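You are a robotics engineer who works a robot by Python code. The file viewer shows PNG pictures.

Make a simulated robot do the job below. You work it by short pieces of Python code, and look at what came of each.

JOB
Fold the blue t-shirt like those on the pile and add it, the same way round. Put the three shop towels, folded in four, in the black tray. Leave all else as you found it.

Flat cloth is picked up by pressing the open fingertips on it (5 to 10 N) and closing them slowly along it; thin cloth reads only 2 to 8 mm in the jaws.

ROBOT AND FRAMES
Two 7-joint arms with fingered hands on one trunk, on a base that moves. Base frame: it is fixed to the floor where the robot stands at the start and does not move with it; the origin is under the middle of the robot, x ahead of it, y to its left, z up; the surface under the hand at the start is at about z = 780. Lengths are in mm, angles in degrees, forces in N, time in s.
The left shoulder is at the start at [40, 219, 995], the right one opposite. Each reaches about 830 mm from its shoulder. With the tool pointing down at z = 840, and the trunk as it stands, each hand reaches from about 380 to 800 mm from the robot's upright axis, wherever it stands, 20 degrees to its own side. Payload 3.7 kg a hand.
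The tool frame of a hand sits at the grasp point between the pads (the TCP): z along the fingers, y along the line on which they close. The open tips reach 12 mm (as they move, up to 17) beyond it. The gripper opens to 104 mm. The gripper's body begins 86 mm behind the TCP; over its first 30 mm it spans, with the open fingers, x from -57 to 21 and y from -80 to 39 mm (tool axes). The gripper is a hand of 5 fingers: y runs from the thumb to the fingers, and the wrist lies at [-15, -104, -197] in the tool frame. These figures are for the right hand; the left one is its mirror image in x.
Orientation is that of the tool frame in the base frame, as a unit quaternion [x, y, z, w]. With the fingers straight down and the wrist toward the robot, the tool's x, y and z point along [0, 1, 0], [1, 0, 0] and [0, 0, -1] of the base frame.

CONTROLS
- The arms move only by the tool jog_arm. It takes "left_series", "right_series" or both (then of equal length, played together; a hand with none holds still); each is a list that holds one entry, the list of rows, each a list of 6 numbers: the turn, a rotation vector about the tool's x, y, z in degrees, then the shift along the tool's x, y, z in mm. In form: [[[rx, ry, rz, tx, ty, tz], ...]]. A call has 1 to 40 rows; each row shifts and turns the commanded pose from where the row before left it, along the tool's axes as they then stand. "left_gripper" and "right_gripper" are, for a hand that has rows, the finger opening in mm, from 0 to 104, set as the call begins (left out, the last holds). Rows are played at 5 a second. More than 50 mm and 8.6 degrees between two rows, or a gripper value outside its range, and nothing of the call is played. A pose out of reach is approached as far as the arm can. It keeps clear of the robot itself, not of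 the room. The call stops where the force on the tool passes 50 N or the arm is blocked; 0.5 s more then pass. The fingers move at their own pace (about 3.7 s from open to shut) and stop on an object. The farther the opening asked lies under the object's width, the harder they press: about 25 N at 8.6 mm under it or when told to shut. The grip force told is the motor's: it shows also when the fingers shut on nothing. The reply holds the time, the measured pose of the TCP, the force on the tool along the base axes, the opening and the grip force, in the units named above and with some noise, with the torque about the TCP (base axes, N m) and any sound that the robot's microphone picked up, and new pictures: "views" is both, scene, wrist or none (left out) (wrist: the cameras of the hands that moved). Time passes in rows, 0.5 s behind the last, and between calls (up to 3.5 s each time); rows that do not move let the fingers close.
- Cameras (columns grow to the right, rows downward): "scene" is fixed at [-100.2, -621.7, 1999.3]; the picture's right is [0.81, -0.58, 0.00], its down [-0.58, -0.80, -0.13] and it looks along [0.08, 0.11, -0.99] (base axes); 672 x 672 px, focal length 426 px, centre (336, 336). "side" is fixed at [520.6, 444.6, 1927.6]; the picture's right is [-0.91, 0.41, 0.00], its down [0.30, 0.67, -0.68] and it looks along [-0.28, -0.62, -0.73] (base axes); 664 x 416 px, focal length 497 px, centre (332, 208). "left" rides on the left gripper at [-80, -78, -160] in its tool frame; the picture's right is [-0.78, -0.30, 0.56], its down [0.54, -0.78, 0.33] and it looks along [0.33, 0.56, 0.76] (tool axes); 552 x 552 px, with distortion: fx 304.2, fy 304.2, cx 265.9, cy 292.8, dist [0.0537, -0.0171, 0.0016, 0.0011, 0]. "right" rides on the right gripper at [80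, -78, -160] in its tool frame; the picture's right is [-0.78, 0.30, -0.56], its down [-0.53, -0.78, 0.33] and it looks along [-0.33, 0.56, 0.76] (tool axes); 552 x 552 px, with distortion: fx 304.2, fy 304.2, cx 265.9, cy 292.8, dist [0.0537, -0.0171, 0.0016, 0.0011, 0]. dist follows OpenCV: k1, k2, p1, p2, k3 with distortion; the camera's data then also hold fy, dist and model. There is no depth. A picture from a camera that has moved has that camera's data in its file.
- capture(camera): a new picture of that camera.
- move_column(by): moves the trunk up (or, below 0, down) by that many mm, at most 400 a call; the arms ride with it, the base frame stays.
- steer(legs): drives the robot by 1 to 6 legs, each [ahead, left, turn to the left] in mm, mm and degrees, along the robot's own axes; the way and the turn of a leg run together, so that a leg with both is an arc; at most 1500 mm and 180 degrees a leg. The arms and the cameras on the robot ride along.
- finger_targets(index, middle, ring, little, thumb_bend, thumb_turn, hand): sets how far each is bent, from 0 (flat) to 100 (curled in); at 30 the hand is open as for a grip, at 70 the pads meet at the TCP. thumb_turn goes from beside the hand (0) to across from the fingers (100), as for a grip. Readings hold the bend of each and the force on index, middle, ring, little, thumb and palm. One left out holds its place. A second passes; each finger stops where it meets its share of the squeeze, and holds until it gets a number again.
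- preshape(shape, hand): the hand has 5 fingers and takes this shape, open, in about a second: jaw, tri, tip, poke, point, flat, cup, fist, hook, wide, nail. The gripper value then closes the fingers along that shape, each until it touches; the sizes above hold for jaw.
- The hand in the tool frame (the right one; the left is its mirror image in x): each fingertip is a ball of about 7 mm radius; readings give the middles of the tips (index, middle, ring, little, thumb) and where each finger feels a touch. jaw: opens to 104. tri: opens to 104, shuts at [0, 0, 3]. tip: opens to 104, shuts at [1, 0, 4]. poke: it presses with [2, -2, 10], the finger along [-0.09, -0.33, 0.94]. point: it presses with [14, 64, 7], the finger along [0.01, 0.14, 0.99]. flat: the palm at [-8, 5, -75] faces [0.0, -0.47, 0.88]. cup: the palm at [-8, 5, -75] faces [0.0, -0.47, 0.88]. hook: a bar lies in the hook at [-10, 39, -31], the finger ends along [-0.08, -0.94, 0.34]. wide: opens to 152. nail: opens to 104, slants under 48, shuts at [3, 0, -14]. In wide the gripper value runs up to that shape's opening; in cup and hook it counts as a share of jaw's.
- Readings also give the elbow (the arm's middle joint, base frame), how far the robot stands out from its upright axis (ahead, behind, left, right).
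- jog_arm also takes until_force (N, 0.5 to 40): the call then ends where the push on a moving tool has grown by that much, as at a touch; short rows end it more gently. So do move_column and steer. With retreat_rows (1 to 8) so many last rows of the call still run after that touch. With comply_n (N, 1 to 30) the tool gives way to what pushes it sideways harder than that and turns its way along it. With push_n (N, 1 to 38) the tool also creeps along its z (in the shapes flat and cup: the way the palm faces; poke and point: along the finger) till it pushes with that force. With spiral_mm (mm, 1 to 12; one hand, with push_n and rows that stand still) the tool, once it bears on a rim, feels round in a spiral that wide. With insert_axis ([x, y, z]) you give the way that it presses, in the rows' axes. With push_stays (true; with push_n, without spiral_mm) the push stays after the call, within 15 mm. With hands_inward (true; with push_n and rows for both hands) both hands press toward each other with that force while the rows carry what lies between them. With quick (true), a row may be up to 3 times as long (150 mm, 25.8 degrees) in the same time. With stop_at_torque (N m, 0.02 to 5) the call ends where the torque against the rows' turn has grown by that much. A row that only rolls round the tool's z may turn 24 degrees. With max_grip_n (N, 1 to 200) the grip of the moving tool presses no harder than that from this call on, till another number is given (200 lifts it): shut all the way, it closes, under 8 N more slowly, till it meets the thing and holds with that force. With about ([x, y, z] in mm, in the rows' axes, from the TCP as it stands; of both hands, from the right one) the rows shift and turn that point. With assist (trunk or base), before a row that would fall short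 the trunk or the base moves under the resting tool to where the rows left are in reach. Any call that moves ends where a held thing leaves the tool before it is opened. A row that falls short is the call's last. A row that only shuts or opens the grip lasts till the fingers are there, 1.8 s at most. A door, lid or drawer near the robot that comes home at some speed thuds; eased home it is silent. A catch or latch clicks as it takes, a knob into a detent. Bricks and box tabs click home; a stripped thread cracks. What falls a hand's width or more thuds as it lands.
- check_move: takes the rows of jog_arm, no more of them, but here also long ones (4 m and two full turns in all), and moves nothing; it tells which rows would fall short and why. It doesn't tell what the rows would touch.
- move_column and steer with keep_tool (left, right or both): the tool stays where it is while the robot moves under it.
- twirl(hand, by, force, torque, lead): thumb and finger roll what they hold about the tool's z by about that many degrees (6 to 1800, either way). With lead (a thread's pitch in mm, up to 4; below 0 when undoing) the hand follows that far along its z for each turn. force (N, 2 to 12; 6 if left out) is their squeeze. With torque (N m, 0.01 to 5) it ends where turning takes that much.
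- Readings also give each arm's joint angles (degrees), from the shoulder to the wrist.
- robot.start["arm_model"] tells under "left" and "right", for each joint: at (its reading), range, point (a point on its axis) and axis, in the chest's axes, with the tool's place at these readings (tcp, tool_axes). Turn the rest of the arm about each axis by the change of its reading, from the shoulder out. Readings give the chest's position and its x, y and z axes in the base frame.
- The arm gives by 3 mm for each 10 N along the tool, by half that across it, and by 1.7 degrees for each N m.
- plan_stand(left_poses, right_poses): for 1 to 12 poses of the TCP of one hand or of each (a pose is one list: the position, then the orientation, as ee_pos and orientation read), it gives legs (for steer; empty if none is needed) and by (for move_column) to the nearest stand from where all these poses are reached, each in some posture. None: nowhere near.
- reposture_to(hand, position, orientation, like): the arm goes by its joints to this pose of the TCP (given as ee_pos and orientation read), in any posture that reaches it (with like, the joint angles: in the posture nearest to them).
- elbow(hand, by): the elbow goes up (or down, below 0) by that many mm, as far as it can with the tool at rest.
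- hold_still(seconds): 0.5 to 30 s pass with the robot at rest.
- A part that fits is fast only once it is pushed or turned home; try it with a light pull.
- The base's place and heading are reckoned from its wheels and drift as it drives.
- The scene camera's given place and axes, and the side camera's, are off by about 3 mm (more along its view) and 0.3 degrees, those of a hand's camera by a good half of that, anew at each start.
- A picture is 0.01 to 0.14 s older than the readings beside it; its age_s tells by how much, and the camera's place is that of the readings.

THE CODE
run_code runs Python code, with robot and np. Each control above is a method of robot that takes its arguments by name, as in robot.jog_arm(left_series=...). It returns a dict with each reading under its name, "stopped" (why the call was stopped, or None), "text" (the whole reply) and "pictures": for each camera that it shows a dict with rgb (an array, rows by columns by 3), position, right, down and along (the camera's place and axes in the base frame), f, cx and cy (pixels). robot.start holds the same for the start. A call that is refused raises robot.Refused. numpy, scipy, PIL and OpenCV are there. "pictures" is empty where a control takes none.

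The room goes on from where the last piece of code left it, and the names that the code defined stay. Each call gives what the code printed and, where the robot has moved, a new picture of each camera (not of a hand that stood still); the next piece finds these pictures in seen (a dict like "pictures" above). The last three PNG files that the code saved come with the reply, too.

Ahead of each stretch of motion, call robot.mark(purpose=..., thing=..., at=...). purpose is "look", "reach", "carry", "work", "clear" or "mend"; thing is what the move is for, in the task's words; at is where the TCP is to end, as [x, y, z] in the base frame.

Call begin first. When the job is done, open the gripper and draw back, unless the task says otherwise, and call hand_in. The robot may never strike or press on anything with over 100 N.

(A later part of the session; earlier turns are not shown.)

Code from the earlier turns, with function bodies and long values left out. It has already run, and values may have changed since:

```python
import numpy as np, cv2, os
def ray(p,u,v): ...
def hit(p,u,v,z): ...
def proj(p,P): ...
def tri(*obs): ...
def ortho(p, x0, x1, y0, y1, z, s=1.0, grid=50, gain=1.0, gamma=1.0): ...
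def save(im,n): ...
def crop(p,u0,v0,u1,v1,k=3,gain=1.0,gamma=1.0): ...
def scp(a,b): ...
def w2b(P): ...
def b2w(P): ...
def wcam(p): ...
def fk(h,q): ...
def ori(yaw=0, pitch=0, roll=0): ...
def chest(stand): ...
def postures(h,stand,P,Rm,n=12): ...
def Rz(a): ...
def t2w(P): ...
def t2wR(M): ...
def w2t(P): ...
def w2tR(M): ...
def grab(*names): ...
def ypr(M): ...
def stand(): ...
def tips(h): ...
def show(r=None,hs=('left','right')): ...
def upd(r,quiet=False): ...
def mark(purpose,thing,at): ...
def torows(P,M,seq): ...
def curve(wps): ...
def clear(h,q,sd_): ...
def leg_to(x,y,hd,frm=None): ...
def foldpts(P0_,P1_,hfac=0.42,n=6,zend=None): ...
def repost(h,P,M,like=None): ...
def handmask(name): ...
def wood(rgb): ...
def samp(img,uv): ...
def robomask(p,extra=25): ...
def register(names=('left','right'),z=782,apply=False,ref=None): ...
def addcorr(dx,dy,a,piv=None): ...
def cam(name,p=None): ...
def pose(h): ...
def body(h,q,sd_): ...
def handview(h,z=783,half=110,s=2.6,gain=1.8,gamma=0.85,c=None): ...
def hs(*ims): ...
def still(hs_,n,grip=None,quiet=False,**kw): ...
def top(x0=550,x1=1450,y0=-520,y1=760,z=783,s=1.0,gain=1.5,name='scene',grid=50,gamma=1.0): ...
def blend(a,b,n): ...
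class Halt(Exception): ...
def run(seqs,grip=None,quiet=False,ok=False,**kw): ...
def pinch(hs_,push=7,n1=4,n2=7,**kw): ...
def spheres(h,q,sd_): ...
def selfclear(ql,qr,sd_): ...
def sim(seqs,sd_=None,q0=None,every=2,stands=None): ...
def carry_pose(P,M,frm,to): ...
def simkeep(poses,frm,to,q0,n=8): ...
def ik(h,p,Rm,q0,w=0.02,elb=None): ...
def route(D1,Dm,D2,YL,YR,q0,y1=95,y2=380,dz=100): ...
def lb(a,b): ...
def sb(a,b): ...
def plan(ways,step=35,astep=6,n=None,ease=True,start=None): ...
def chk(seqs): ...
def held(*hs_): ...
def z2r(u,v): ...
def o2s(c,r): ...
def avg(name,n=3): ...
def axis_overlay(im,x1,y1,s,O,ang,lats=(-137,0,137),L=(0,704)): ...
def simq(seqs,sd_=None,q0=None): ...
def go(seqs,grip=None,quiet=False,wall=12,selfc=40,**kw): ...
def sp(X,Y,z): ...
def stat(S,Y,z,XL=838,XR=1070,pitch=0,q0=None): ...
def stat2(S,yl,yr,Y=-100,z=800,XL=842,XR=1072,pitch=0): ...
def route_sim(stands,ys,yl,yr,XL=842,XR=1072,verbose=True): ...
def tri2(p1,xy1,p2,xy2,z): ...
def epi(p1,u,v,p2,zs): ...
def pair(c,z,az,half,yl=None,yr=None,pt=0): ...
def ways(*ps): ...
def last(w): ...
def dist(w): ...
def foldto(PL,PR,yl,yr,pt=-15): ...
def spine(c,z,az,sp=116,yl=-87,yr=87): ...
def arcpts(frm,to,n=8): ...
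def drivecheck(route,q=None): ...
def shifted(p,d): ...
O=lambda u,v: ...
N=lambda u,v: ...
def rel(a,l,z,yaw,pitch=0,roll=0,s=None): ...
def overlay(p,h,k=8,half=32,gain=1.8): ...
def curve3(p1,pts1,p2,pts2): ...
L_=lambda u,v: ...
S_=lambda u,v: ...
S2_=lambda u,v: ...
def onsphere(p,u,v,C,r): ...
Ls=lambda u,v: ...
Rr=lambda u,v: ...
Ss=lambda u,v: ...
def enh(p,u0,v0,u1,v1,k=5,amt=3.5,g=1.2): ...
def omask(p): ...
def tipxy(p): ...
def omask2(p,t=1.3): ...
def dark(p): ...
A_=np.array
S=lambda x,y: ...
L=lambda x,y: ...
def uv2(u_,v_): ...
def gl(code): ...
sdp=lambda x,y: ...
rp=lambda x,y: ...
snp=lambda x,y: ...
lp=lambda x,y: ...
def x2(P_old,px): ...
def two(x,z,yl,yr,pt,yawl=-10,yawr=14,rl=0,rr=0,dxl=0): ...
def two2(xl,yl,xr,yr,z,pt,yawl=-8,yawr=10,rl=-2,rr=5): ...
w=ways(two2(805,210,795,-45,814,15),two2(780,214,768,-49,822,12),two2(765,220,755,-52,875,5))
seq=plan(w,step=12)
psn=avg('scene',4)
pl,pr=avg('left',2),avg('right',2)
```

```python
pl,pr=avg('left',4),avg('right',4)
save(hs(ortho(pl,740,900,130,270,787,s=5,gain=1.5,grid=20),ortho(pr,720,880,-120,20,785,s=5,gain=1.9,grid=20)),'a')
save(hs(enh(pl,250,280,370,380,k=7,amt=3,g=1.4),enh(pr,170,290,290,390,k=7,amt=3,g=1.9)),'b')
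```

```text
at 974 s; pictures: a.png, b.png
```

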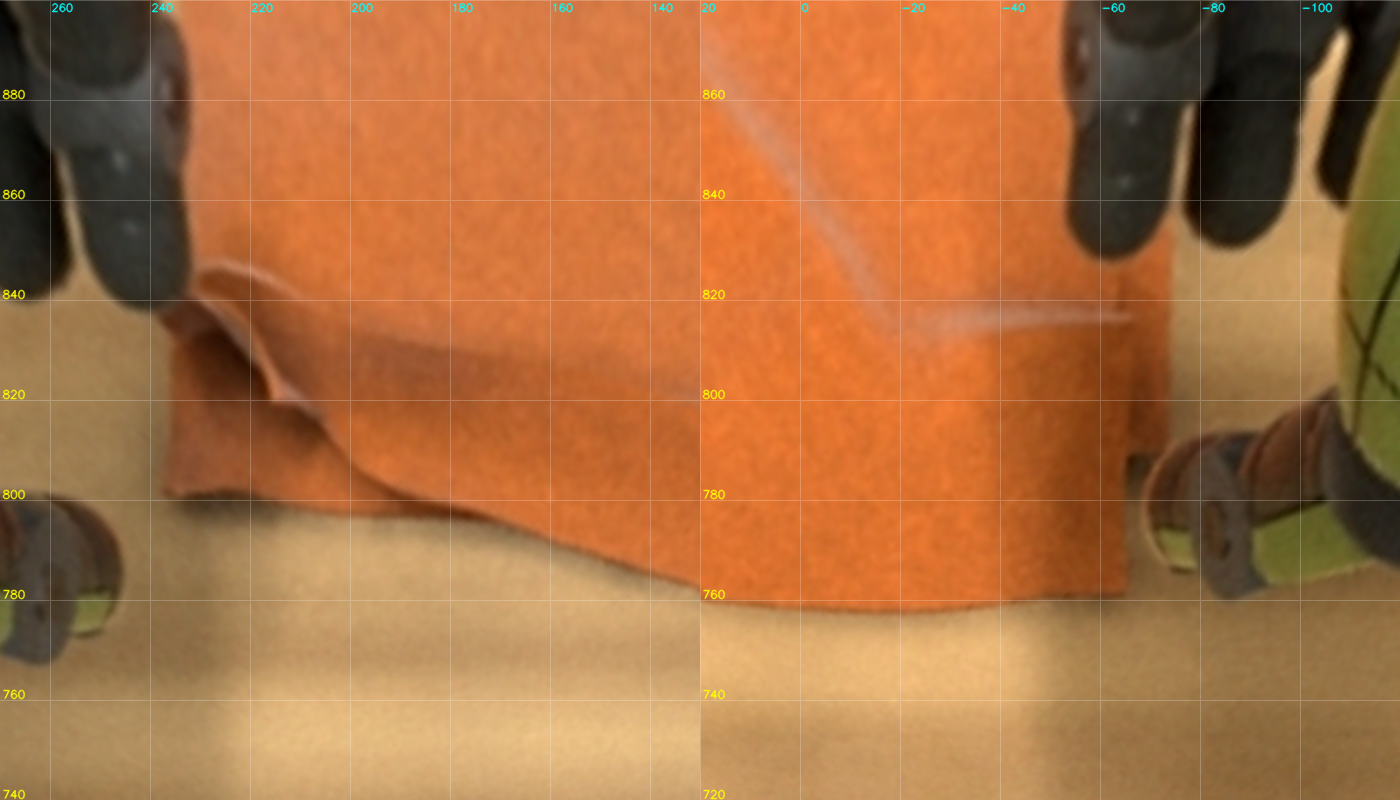

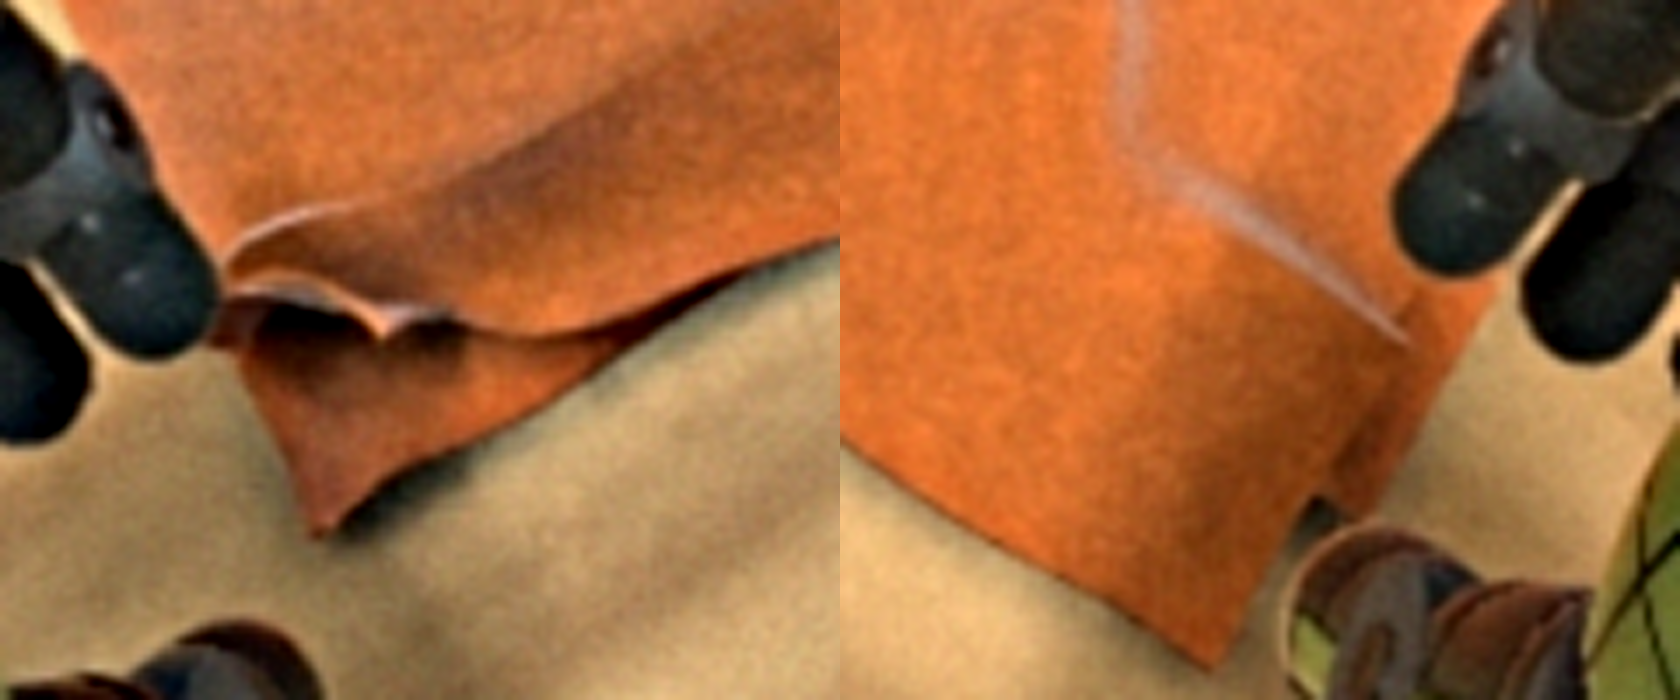

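```python
def about_thumb(pt,M,tl): return A_(pt,float)-M@tl
tlR=A_([0,-35.5,3.0])
for ya in (70,47):
    M=ori(ya,5,0); P=about_thumb([798,-72,792],M,tlR); print(ya,np.round(P),np.round(P+M@A_([6,35,3.5])),np.round(P+M@A_([-11,35,4])),np.round(P+M@A_([-28,36,0])))
M=ori(70,5,0); P=about_thumb([798,-72,792],M,tlR)
w={'right':[(A_([790,-42,860.]),ori(45,5,2)),(P+[0,0,22],M),(P,M)]}
seq=plan(w,step=14); sim(seq)
```

```text
70 [810. -39. 798.] [816.  -4. 798.] [832. -10. 797.] [849. -15. 801.]
47 [822. -46. 798.] [842. -17. 798.] [854. -28. 797.] [867. -39. 801.]
sim right 15 rows (16, 'elb-Rwall', 4) ikerr 0.0 q [55, 51, -81, 91, 88, -33, -31] elb [ 602. -366. 1082.]
   self (113, 'Lcam-Rcam', 0)
at 974 s; pictures: none, as the robot has not moved
```

```python
mark('work','orange shop towel',[822,-46,798])
w={'right':[(A_([790,-42,860.]),ori(45,5,2)),(P+[0,0,22],M),(P+[0,0,5],M)]}
seq=plan(w,step=14); r=go(seq,grip={'right':56})
print(np.round(tips('right'),1))
pr=avg('right',4)
save(hs(enh(pr,130,250,350,470,k=4,amt=2.5,g=1.9),handview('right',z=786,half=70,s=6.2,gain=2.2)),'a')
```

```text
sim right 14 rows (16, 'elb-Rwall', 4) ikerr 0.0 q [55, 51, -81, 92, 88, -34, -30] elb [ 602. -367. 1084.]
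   self (114, 'Lcam-Rcam', 0)
t 977.0 stand [ 304.6   36.2   10.5 1202.7] out [560.0, 310.0, 480.0, 520.0] 
left [764.4 220.  874.8] ypr [-7.9  5.  -2. ] F [0.2 0.1 0.3] w 25.9 g 0.0 ff [0.1, 0.1, 0.0, 0.0, 0.0, 0.0] elb [ 485.  498. 1098.] q [64, 43, -86, 113, 31, -60, 65]
right [810.6 -39.  802.7] ypr [70.   5.2 -0. ] F [-0.8 -0.2  0. ] w 54.8 g 0.2 ff [0.0, 0.0, 0.0, 0.1, 0.0, 0.0] elb [ 607. -369. 1095.] q [59, 51, -87, 92, 89, -31, -29]
[[817.1  -4.1 801.2]
 [833.2  -9.7 802.4]
 [848.4 -15.6 805.6]
 [863.6 -19.3 817.5]
 [798.1 -72.  796.2]]
at 977 s; pictures: scene, right, side, a.png
```

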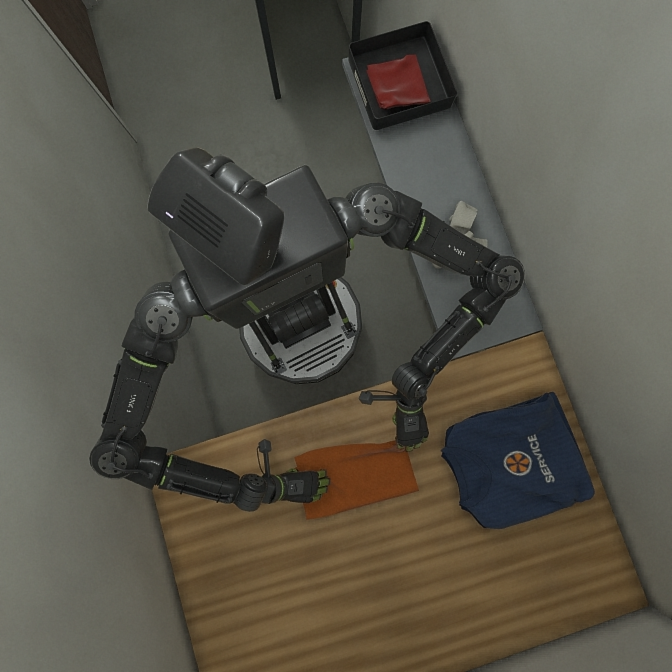

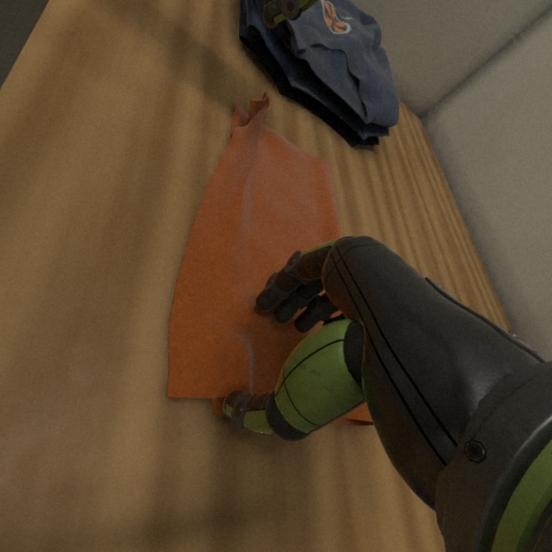

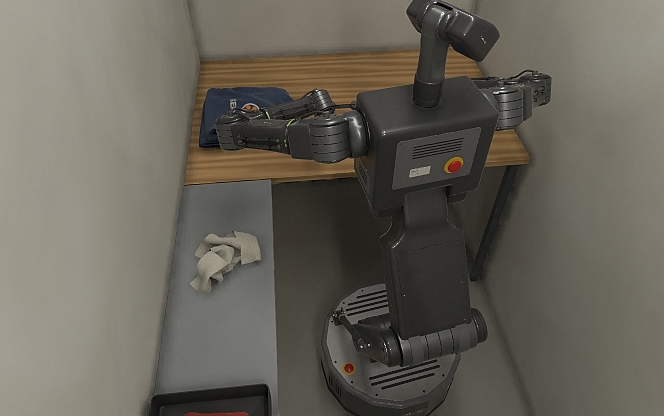

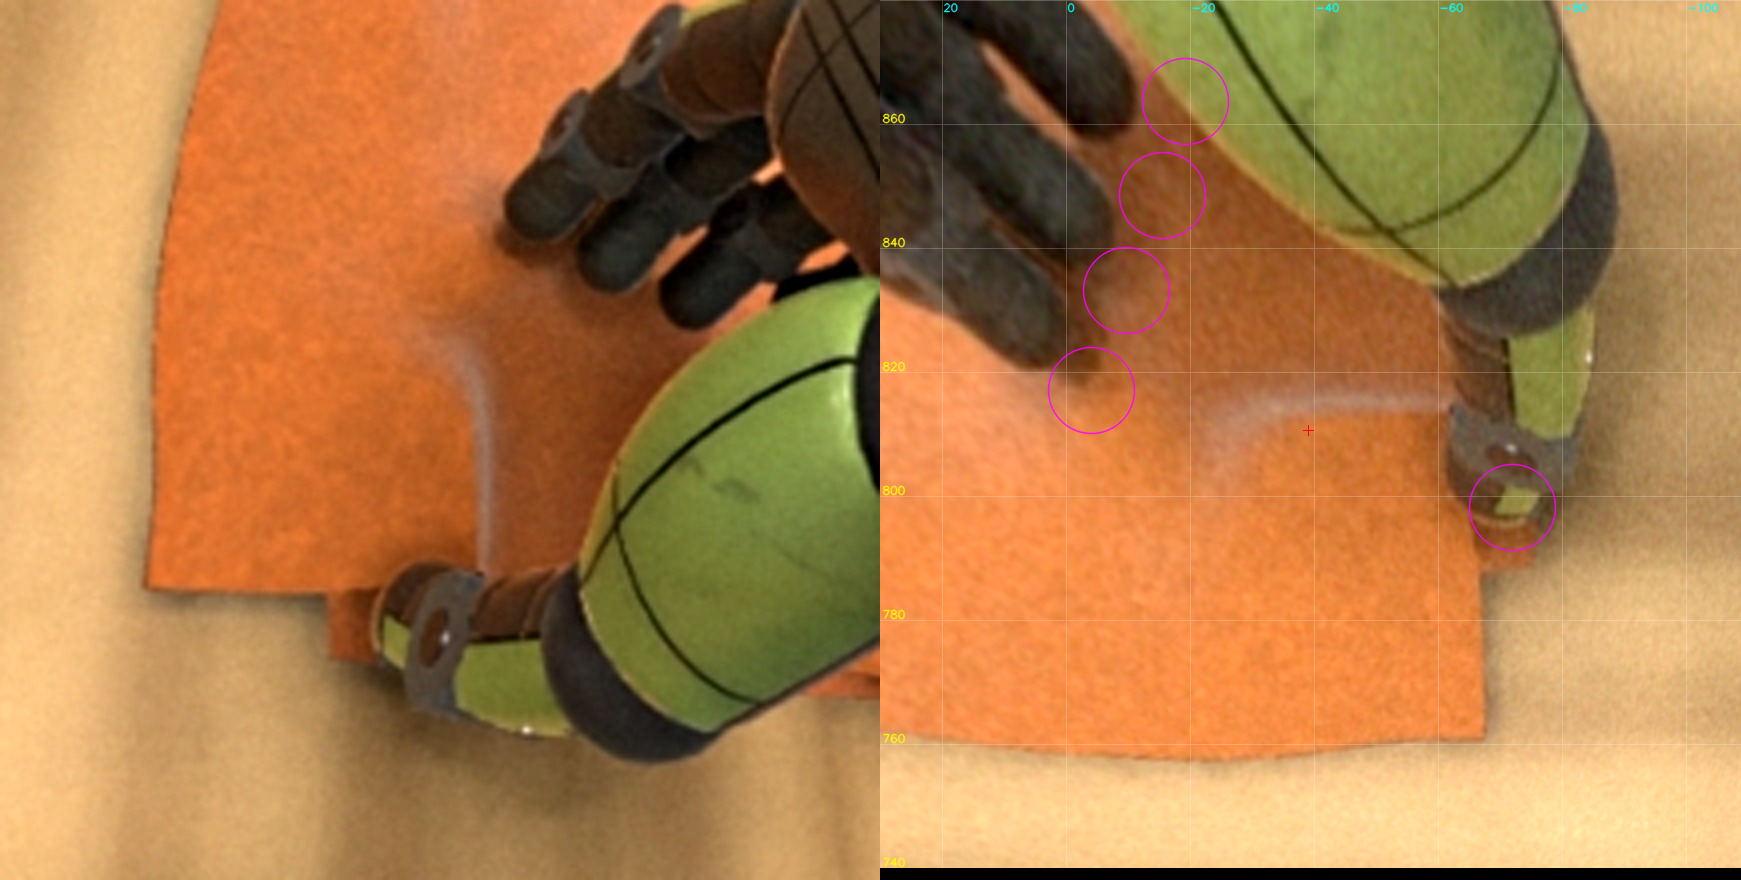

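```python
r=still(['right'],4,push_n=5)
print(np.round(tips('right'),1)); print({k:v for k,v in r.items() if 'touch' in k})
```

```text
t 978.2 stand [ 304.6   36.2   10.5 1202.7] out [560.0, 310.0, 480.0, 520.0] 
left [764.5 219.9 874.9] ypr [-7.9  5.  -2. ] F [0.4 0.1 0.3] w 25.9 g 0.1 ff [0.0, 0.0, 0.0, 0.0, 0.1, 0.1] elb [ 485.  498. 1098.] q [64, 43, -86, 113, 31, -60, 65]
right [810.3 -38.9 794.8] ypr [69.9  5.2 -0. ] F [-0.7 -0.7  1.4] w 54.8 g 0.1 ff [0.0, 0.1, 0.0, 0.1, 0.0, 0.1] elb [ 607. -367. 1091.] q [58, 51, -87, 91, 90, -30, -30]
[[816.9  -3.9 793.3]
 [833.   -9.7 794.5]
 [848.2 -15.5 797.7]
 [863.4 -19.3 809.6]
 [797.8 -71.9 788.3]]
{}
at 978 s; pictures: scene, right, side
```

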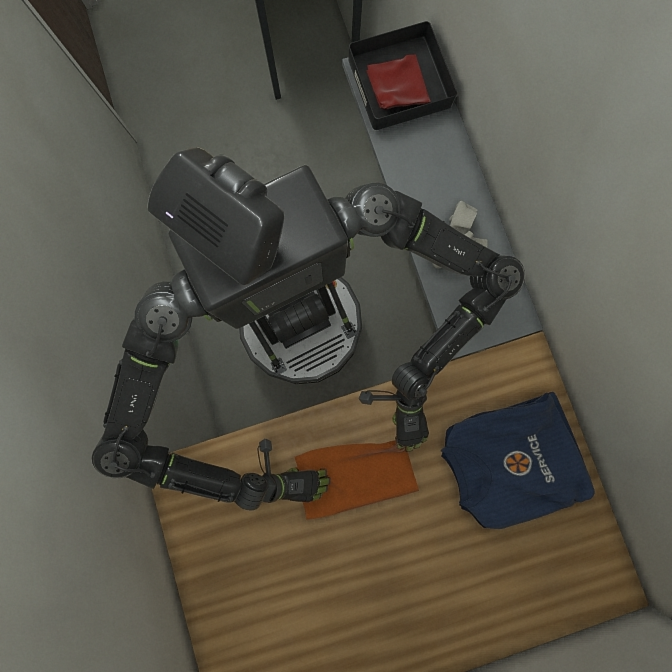

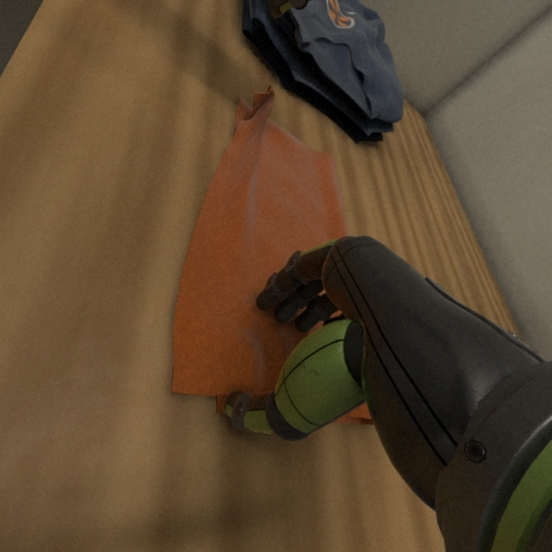

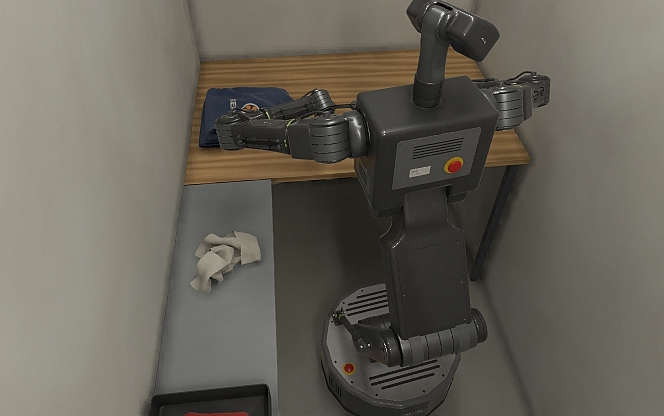

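```python
thp=np.array(tips('right'))[4]
s=[]
for t in np.linspace(0,1,10):
    Mi=ori(70-22*t,5.2-0.9*min(1,3*t),0); tli=A_([0,-35.2-5*min(1,0.4+2*t),3.2])
    s.append((thp-Mi@tli,Mi))
r=run({'right':s},grip={'right':65},push_n=5)
print(np.round(tips('right'),1))
pr=avg('right',3); psn=avg('scene',3)
save(hs(enh(pr,100,200,400,500,k=3,amt=2.5,g=1.9),ortho(psn,730,980,-120,260,787,s=2.4,gain=1.5)),'a')
```

```text
t 980.7 stand [ 304.6   36.2   10.5 1202.8] out [570.0, 320.0, 480.0, 520.0] 
left [764.4 219.9 875. ] ypr [-7.9  5.  -2. ] F [0.2 0.4 0.4] w 25.9 g 0.1 ff [0.0, 0.0, 0.0, 0.0, 0.0, 0.0] elb [ 485.  497. 1098.] q [64, 43, -86, 113, 31, -60, 64]
right [825.4 -42.  793.7] ypr [48.4  3.6  0.2] F [-1.6 -1.6  5.3] w 57.7 g 3.2 ff [0.1, 0.0, 0.0, 0.0, 0.1, 0.0] elb [ 601. -367. 1078.] q [54, 50, -82, 97, 52, -34, 19]
[[844.3 -12.2 791.7]
 [857.8 -21.4 791.9]
 [869.4 -35.1 795.2]
 [880.4 -45.  807.4]
 [800.1 -69.1 788.7]]
at 981 s; pictures: scene, right, side, a.png
```

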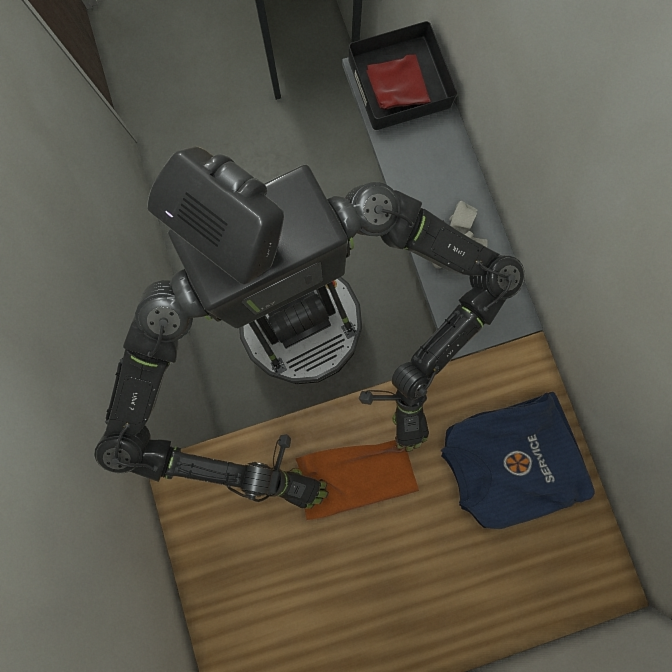

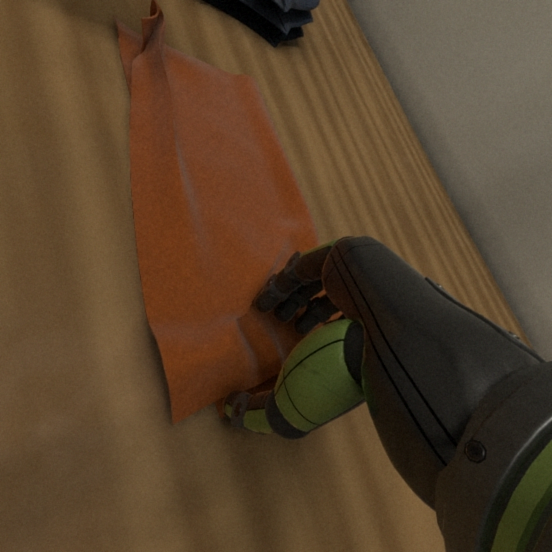

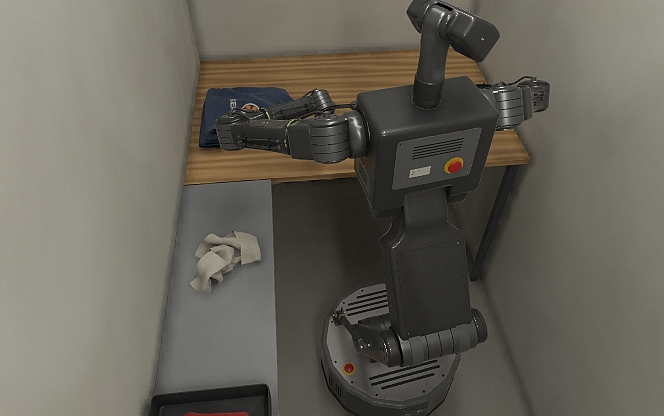

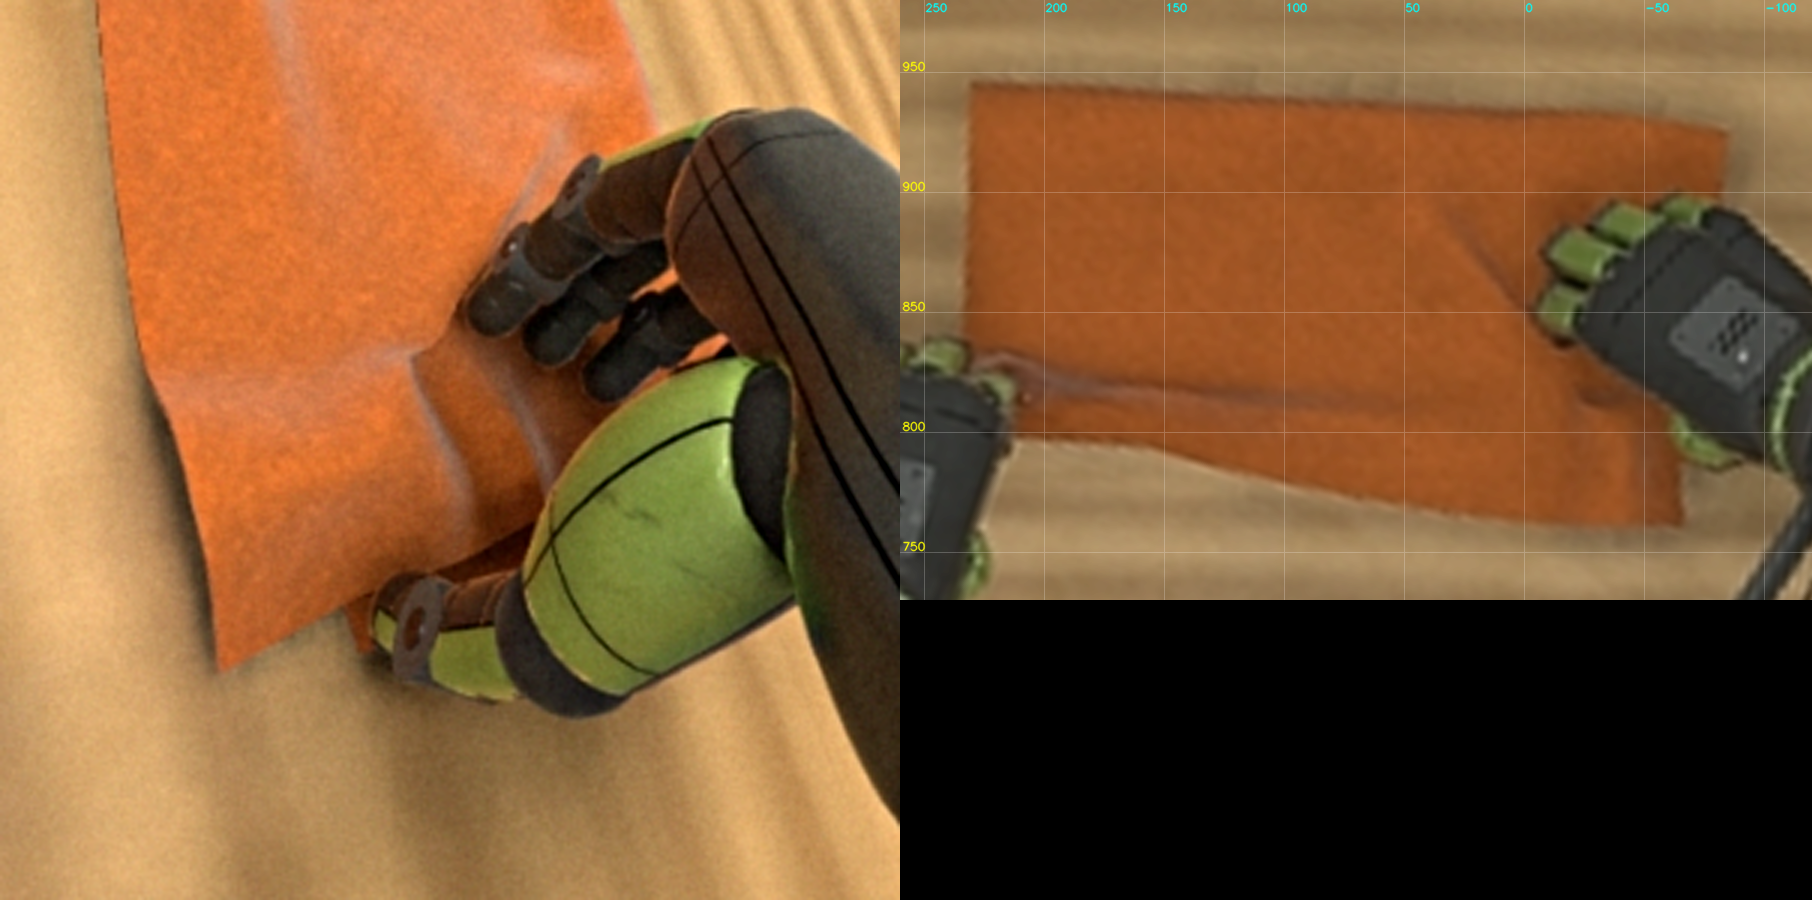

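```python
mark('mend','orange shop towel',[845,-58,796])
def Pth(pt,yaw,pitch,half): 
    Mi=ori(yaw,pitch,0); return (A_(pt,float)-Mi@A_([0,-half,3.2]),Mi)
w={'right':[Pth([799,-70,801],46,5,33),Pth([798,-72,801],20,5.5,31),Pth([798,-72,794],18,5.3,31)]}
seq=plan(w,step=8,astep=5); r=go(seq,grip={'right':47})
print(np.round(tips('right'),1))
pr=avg('right',3)
save(hs(enh(pr,100,200,400,500,k=3,amt=2.5,g=1.9),handview('right',z=786,half=75,s=6,gain=2.2)),'a')
```

```text
sim right 11 rows (38, 'elb-Rwall', 4) ikerr 0.0 q [41, 49, -69, 106, 20, -55, 60] elb [ 575. -365. 1042.]
   self (148, 'Lcam-Rcam', 8)
  > stopped in row 7 (right hand): the held thing left the tool; the commanded pose is now the measured one
t 982.4 stand [ 304.6   36.2   10.5 1202.5] out [560.0, 310.0, 480.0, 530.0] STOPPED: stopped in row 7 (right hand): the held thing left the tool; the commanded pose is now the measured one
left [764.4 220.  874.9] ypr [-7.9  5.  -2. ] F [-0.1  0.1  0.3] w 25.9 g 0.1 ff [0.0, 0.1, 0.0, 0.0, 0.0, 0.0] elb [ 485.  498. 1098.] q [64, 43, -86, 113, 31, -60, 65]
right [823.1 -54.5 804.8] ypr [32.7  5.4  0.1] F [-0.5 -0.4 -0.5] w 42.5 g 0.0 ff [0.0, 0.0, 0.0, 0.0, 0.0, 0.0] elb [ 579. -377. 1059.] q [46, 52, -73, 105, 30, -44, 44]
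Traceback (most recent call last):
  File "code323", line 5, in <module>
    seq=plan(w,step=8,astep=5); r=go(seq,grip={'right':47})
                                  ~~^^^^^^^^^^^^^^^^^^^^^^^
  File "code121", line 12, in go
    chk(seqs); return run(seqs,grip=grip,quiet=quiet,**kw)
                      ~~~^^^^^^^^^^^^^^^^^^^^^^^^^^^^^^^^^
  File "code28", line 9, in run
    raise Halt(str(r['stopped']))
Halt: stopped in row 7 (right hand): the held thing left the tool; the commanded pose is now the measured one
at 982 s; pictures: scene, right, side
```

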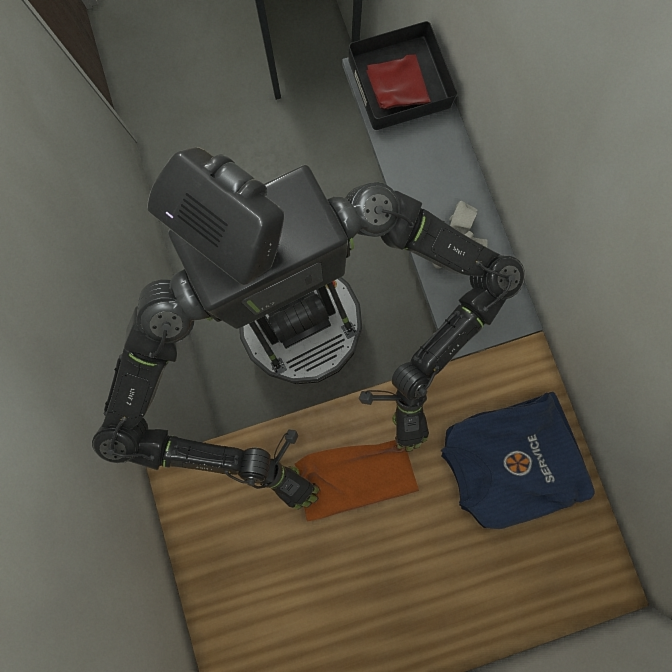

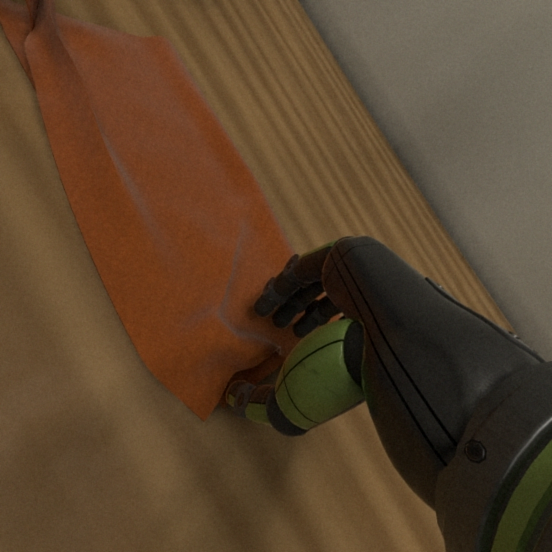

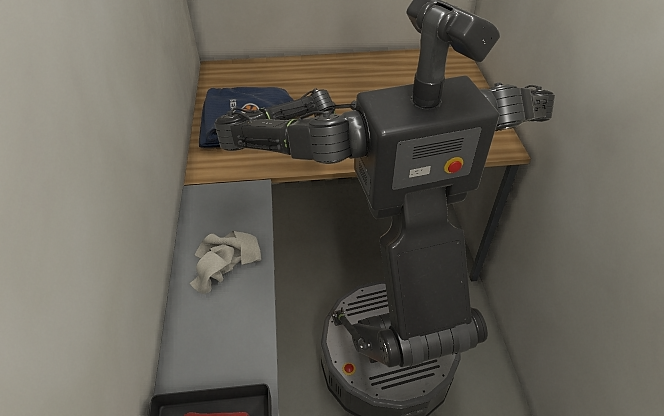

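```python
print(np.round(tips('right'),1))
pr=avg('right',4)
save(hs(enh(pr,130,260,330,460,k=4,amt=3,g=2.1),handview('right',z=787,half=75,s=5.3,gain=2.4)),'a')
```

```text
[[845.1 -33.4 803.4]
 [855.2 -47.1 803.2]
 [864.6 -62.1 808.4]
 [873.6 -72.8 819.8]
 [797.9 -71.1 798.4]]
at 982 s; pictures: a.png
```

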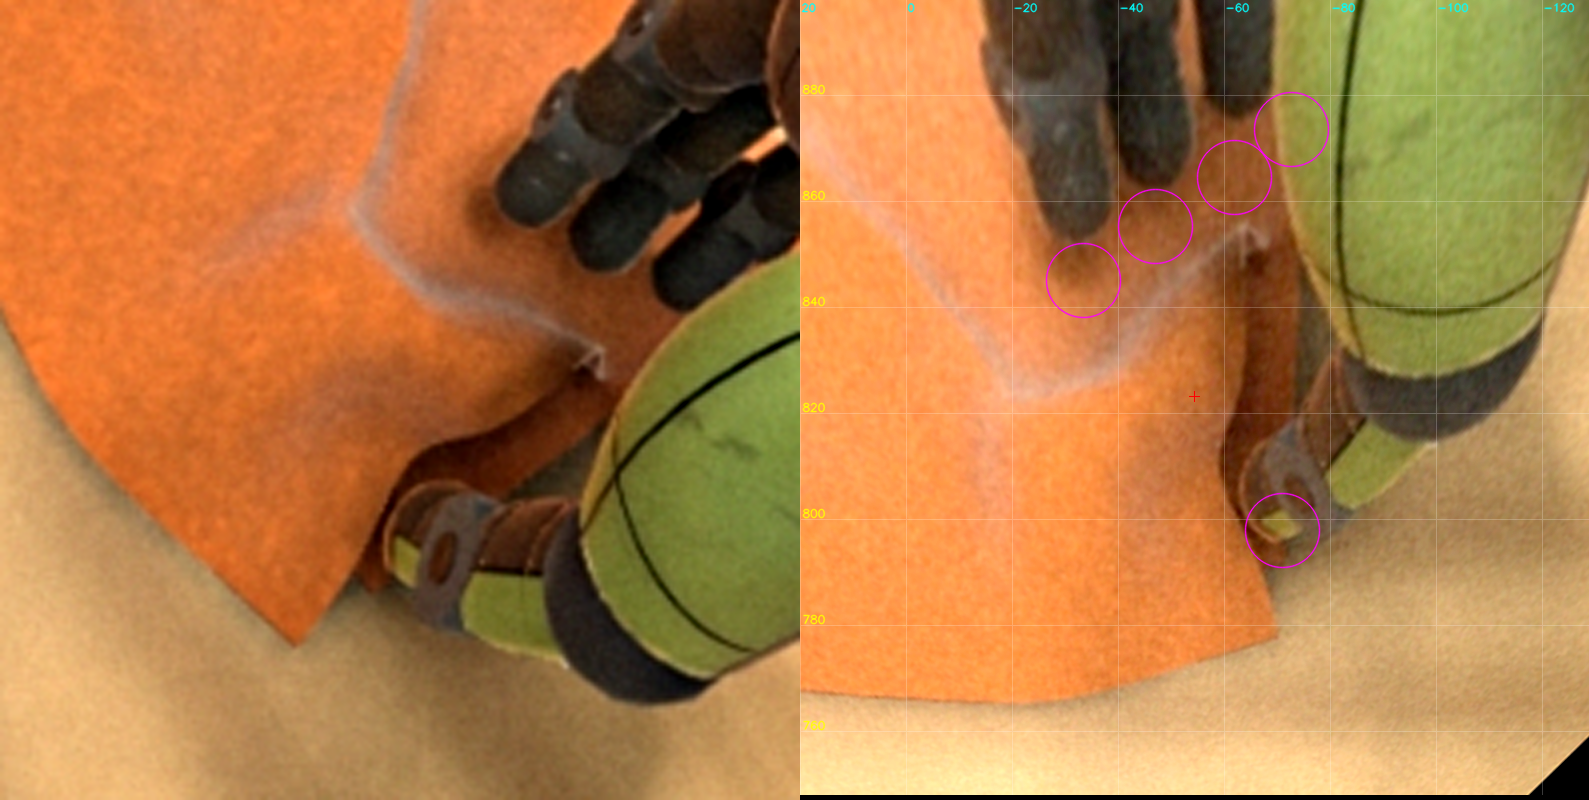

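```python
w={'right':[Pth([798,-69,799],21,5,31),Pth([798,-69,791],20,4.8,31)]}
seq=plan(w,step=6,astep=5); r=go(seq,grip={'right':47},quiet=True)
r=still(['right'],3,push_n=4,quiet=True); print(np.round(tips('right'),1)); show()
thp=np.array(tips('right'))[4]
s=[]
for t in np.linspace(0.1,1.0,7):
    half=31+15*min(1,t*1.15); s.append(Pth(thp,20,np.degrees(np.arctan(5.2/(2*half))),half))
r=run({'right':s},grip={'right':77},push_n=4)
print(np.round(tips('right'),1))
pr=avg('right',3); psn=avg('scene',3)
save(hs(enh(pr,100,200,400,500,k=3,amt=2.5,g=2.1),ortho(psn,730,980,-120,260,787,s=2.4,gain=1.5)),'a')
```

```text
[[852.8 -42.2 793.3]
 [859.7 -57.6 793. ]
 [865.5 -72.6 797.7]
 [872.4 -86.7 809.6]
 [798.5 -68.8 789. ]]
t 984.9 stand [ 304.6   36.2   10.5 1202.7] out [560.0, 320.0, 480.0, 520.0] 
left [764.2 220.1 875.3] ypr [-7.8  5.  -1.8] F [-0.1 -0.   0.4] w 25.9 g 0.0 ff [0.0, 0.0, 0.1, 0.0, 0.0, 0.0] elb [ 485.  497. 1098.] q [64, 43, -86, 113, 31, -60, 65]
right [826.8 -57.9 795. ] ypr [20.3  4.7  0.1] F [-0.7 -0.5  4.2] w 45.9 g 0.0 ff [0.1, 0.1, 0.0, 0.0, 0.0, 0.0] elb [ 577. -363. 1038.] q [42, 48, -69, 104, 21, -54, 57]
t 986.8 stand [ 304.6   36.2   10.5 1202.6] out [590.0, 320.0, 480.0, 510.0] 
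left [764.3 220.1 875.1] ypr [-7.8  5.  -2. ] F [-0.2 -0.1  0.4] w 25.9 g 0.0 ff [0.1, 0.1, 0.0, 0.0, 0.1, 0.1] elb [ 485.  497. 1098.] q [64, 43, -86, 113, 31, -60, 64]
right [841.  -52.5 793.3] ypr [19.9  3.   0.2] F [-1.9 -0.6  3.4] w 75.5 g 0.0 ff [0.1, 0.0, 0.1, 0.0, 0.1, 0.0] elb [ 587. -351. 1038.] q [44, 45, -69, 100, 25, -54, 55]
[[881.7 -31.7 791.4]
 [888.4 -47.  791.7]
 [892.3 -63.2 796.1]
 [899.  -76.7 809.8]
 [798.5 -68.1 787.8]]
at 987 s; pictures: scene, right, side, a.png
```

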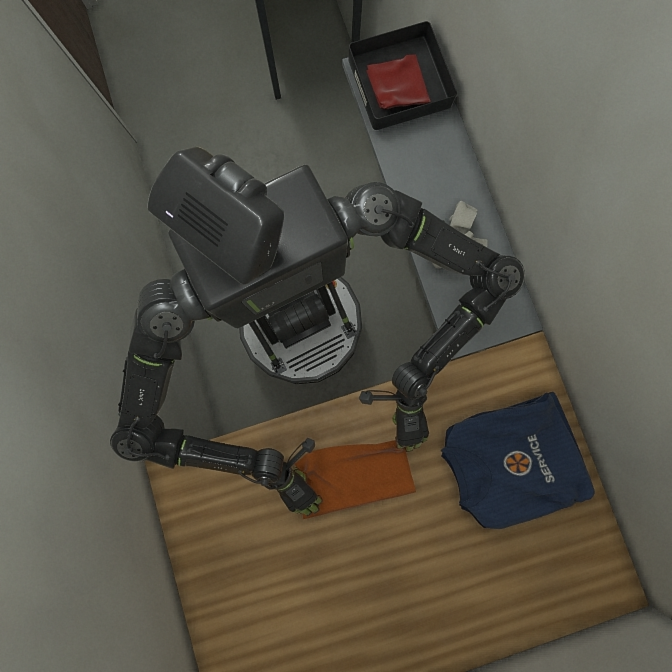

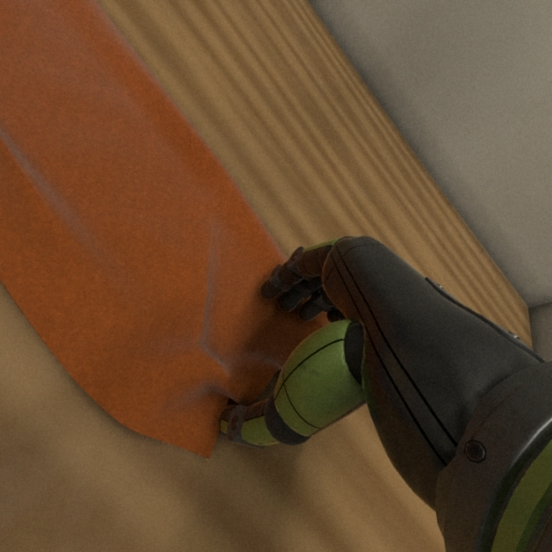

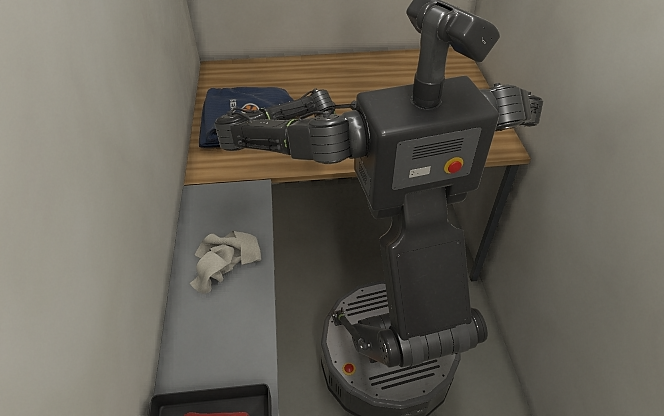

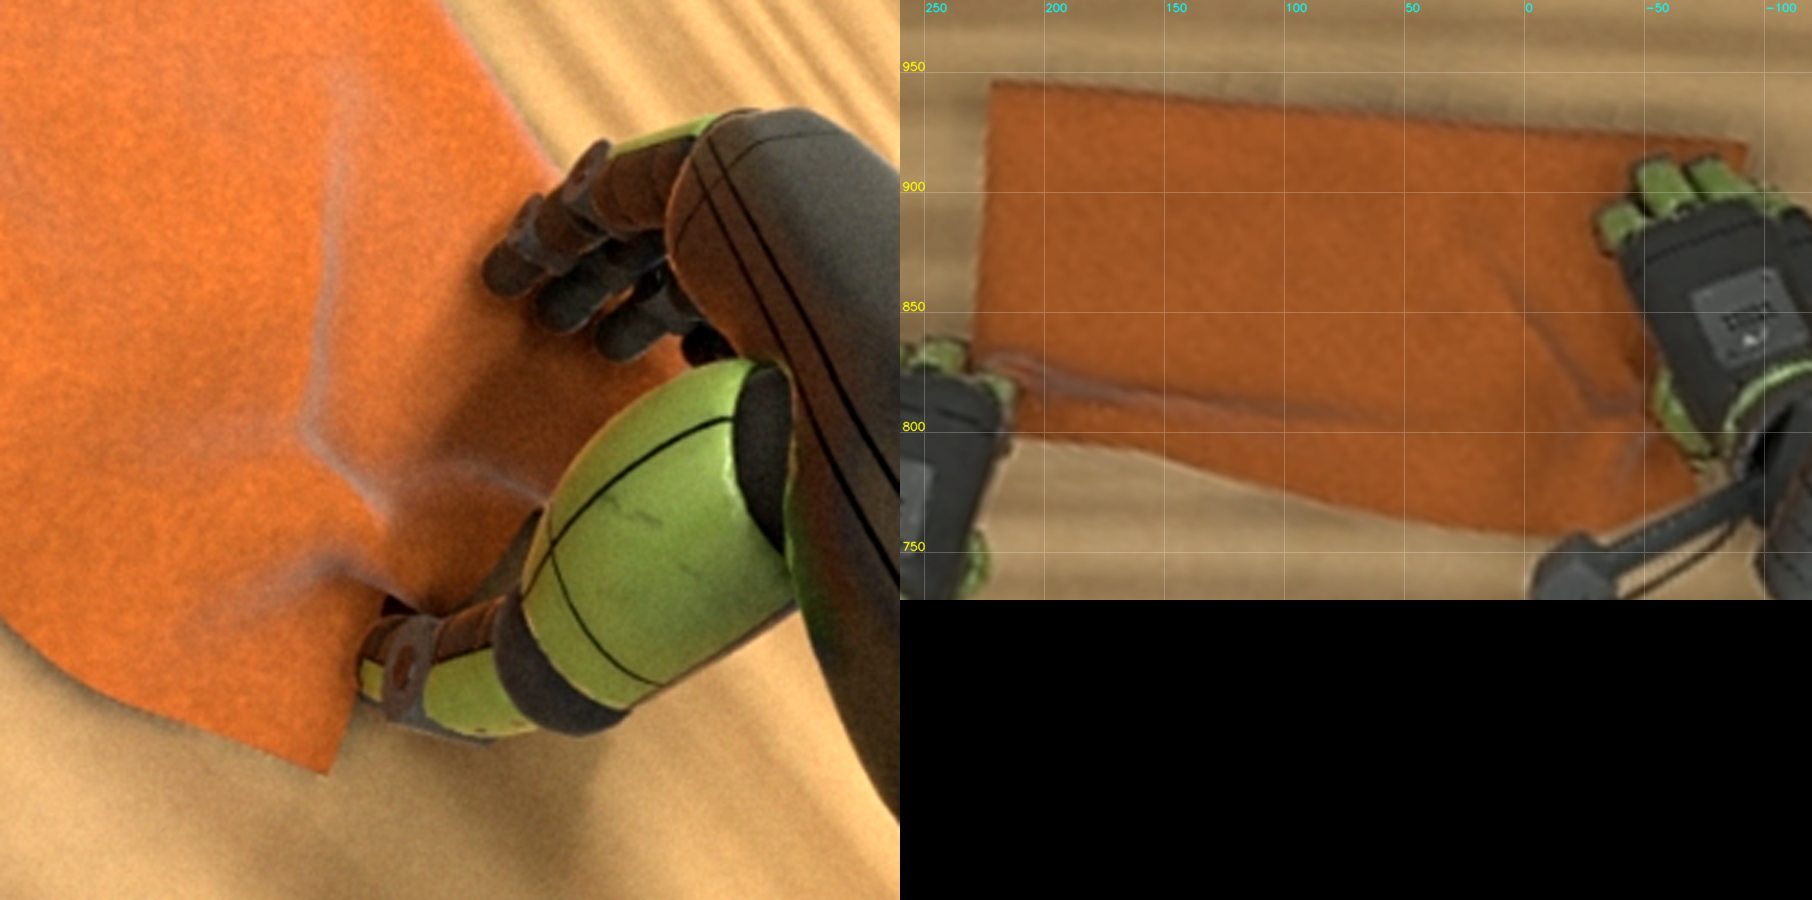

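```python
mark('clear','orange shop towel',[800,-60,880])
P0,M0=pose('right')
seq=plan({'right':[(P0+[0,-3,25],M0),(A_([790,-70,885.]),ori(18,3,0))]},step=16); r=go(seq,grip={'right':48})
pr=avg('right',4); psn=avg('scene',3); pl=avg('left',3)
save(hs(enh(pr,60,180,360,480,k=3,amt=3,g=2.0),ortho(pr,730,980,-130,150,787,s=3.6,gain=2.0,grid=20)),'a')
```

```text
sim right 9 rows (20, 'elb-Rwall', 8) ikerr 0.0 q [47, 56, -66, 122, 31, -69, 59] elb [ 575. -390. 1078.]
   self (131, 'Lcam-Rcam', 6)
t 989.2 stand [ 304.6   36.2   10.5 1202.6] out [550.0, 310.0, 480.0, 540.0] 
left [764.6 219.9 875.1] ypr [-7.9  5.  -2. ] F [-0.2  0.   0.4] w 25.9 g 0.0 ff [0.0, 0.1, 0.0, 0.0, 0.0, 0.0] elb [ 485.  497. 1098.] q [64, 43, -86, 113, 31, -60, 65]
right [789.5 -70.9 883.4] ypr [17.7  3.4 -0.1] F [-0.9  0.  -0.5] w 45.5 g 0.0 ff [0.0, 0.0, 0.0, 0.0, 0.1, 0.1] elb [ 572. -391. 1072.] q [46, 55, -64, 122, 29, -70, 60]
at 989 s; pictures: scene, right, side, a.png
```

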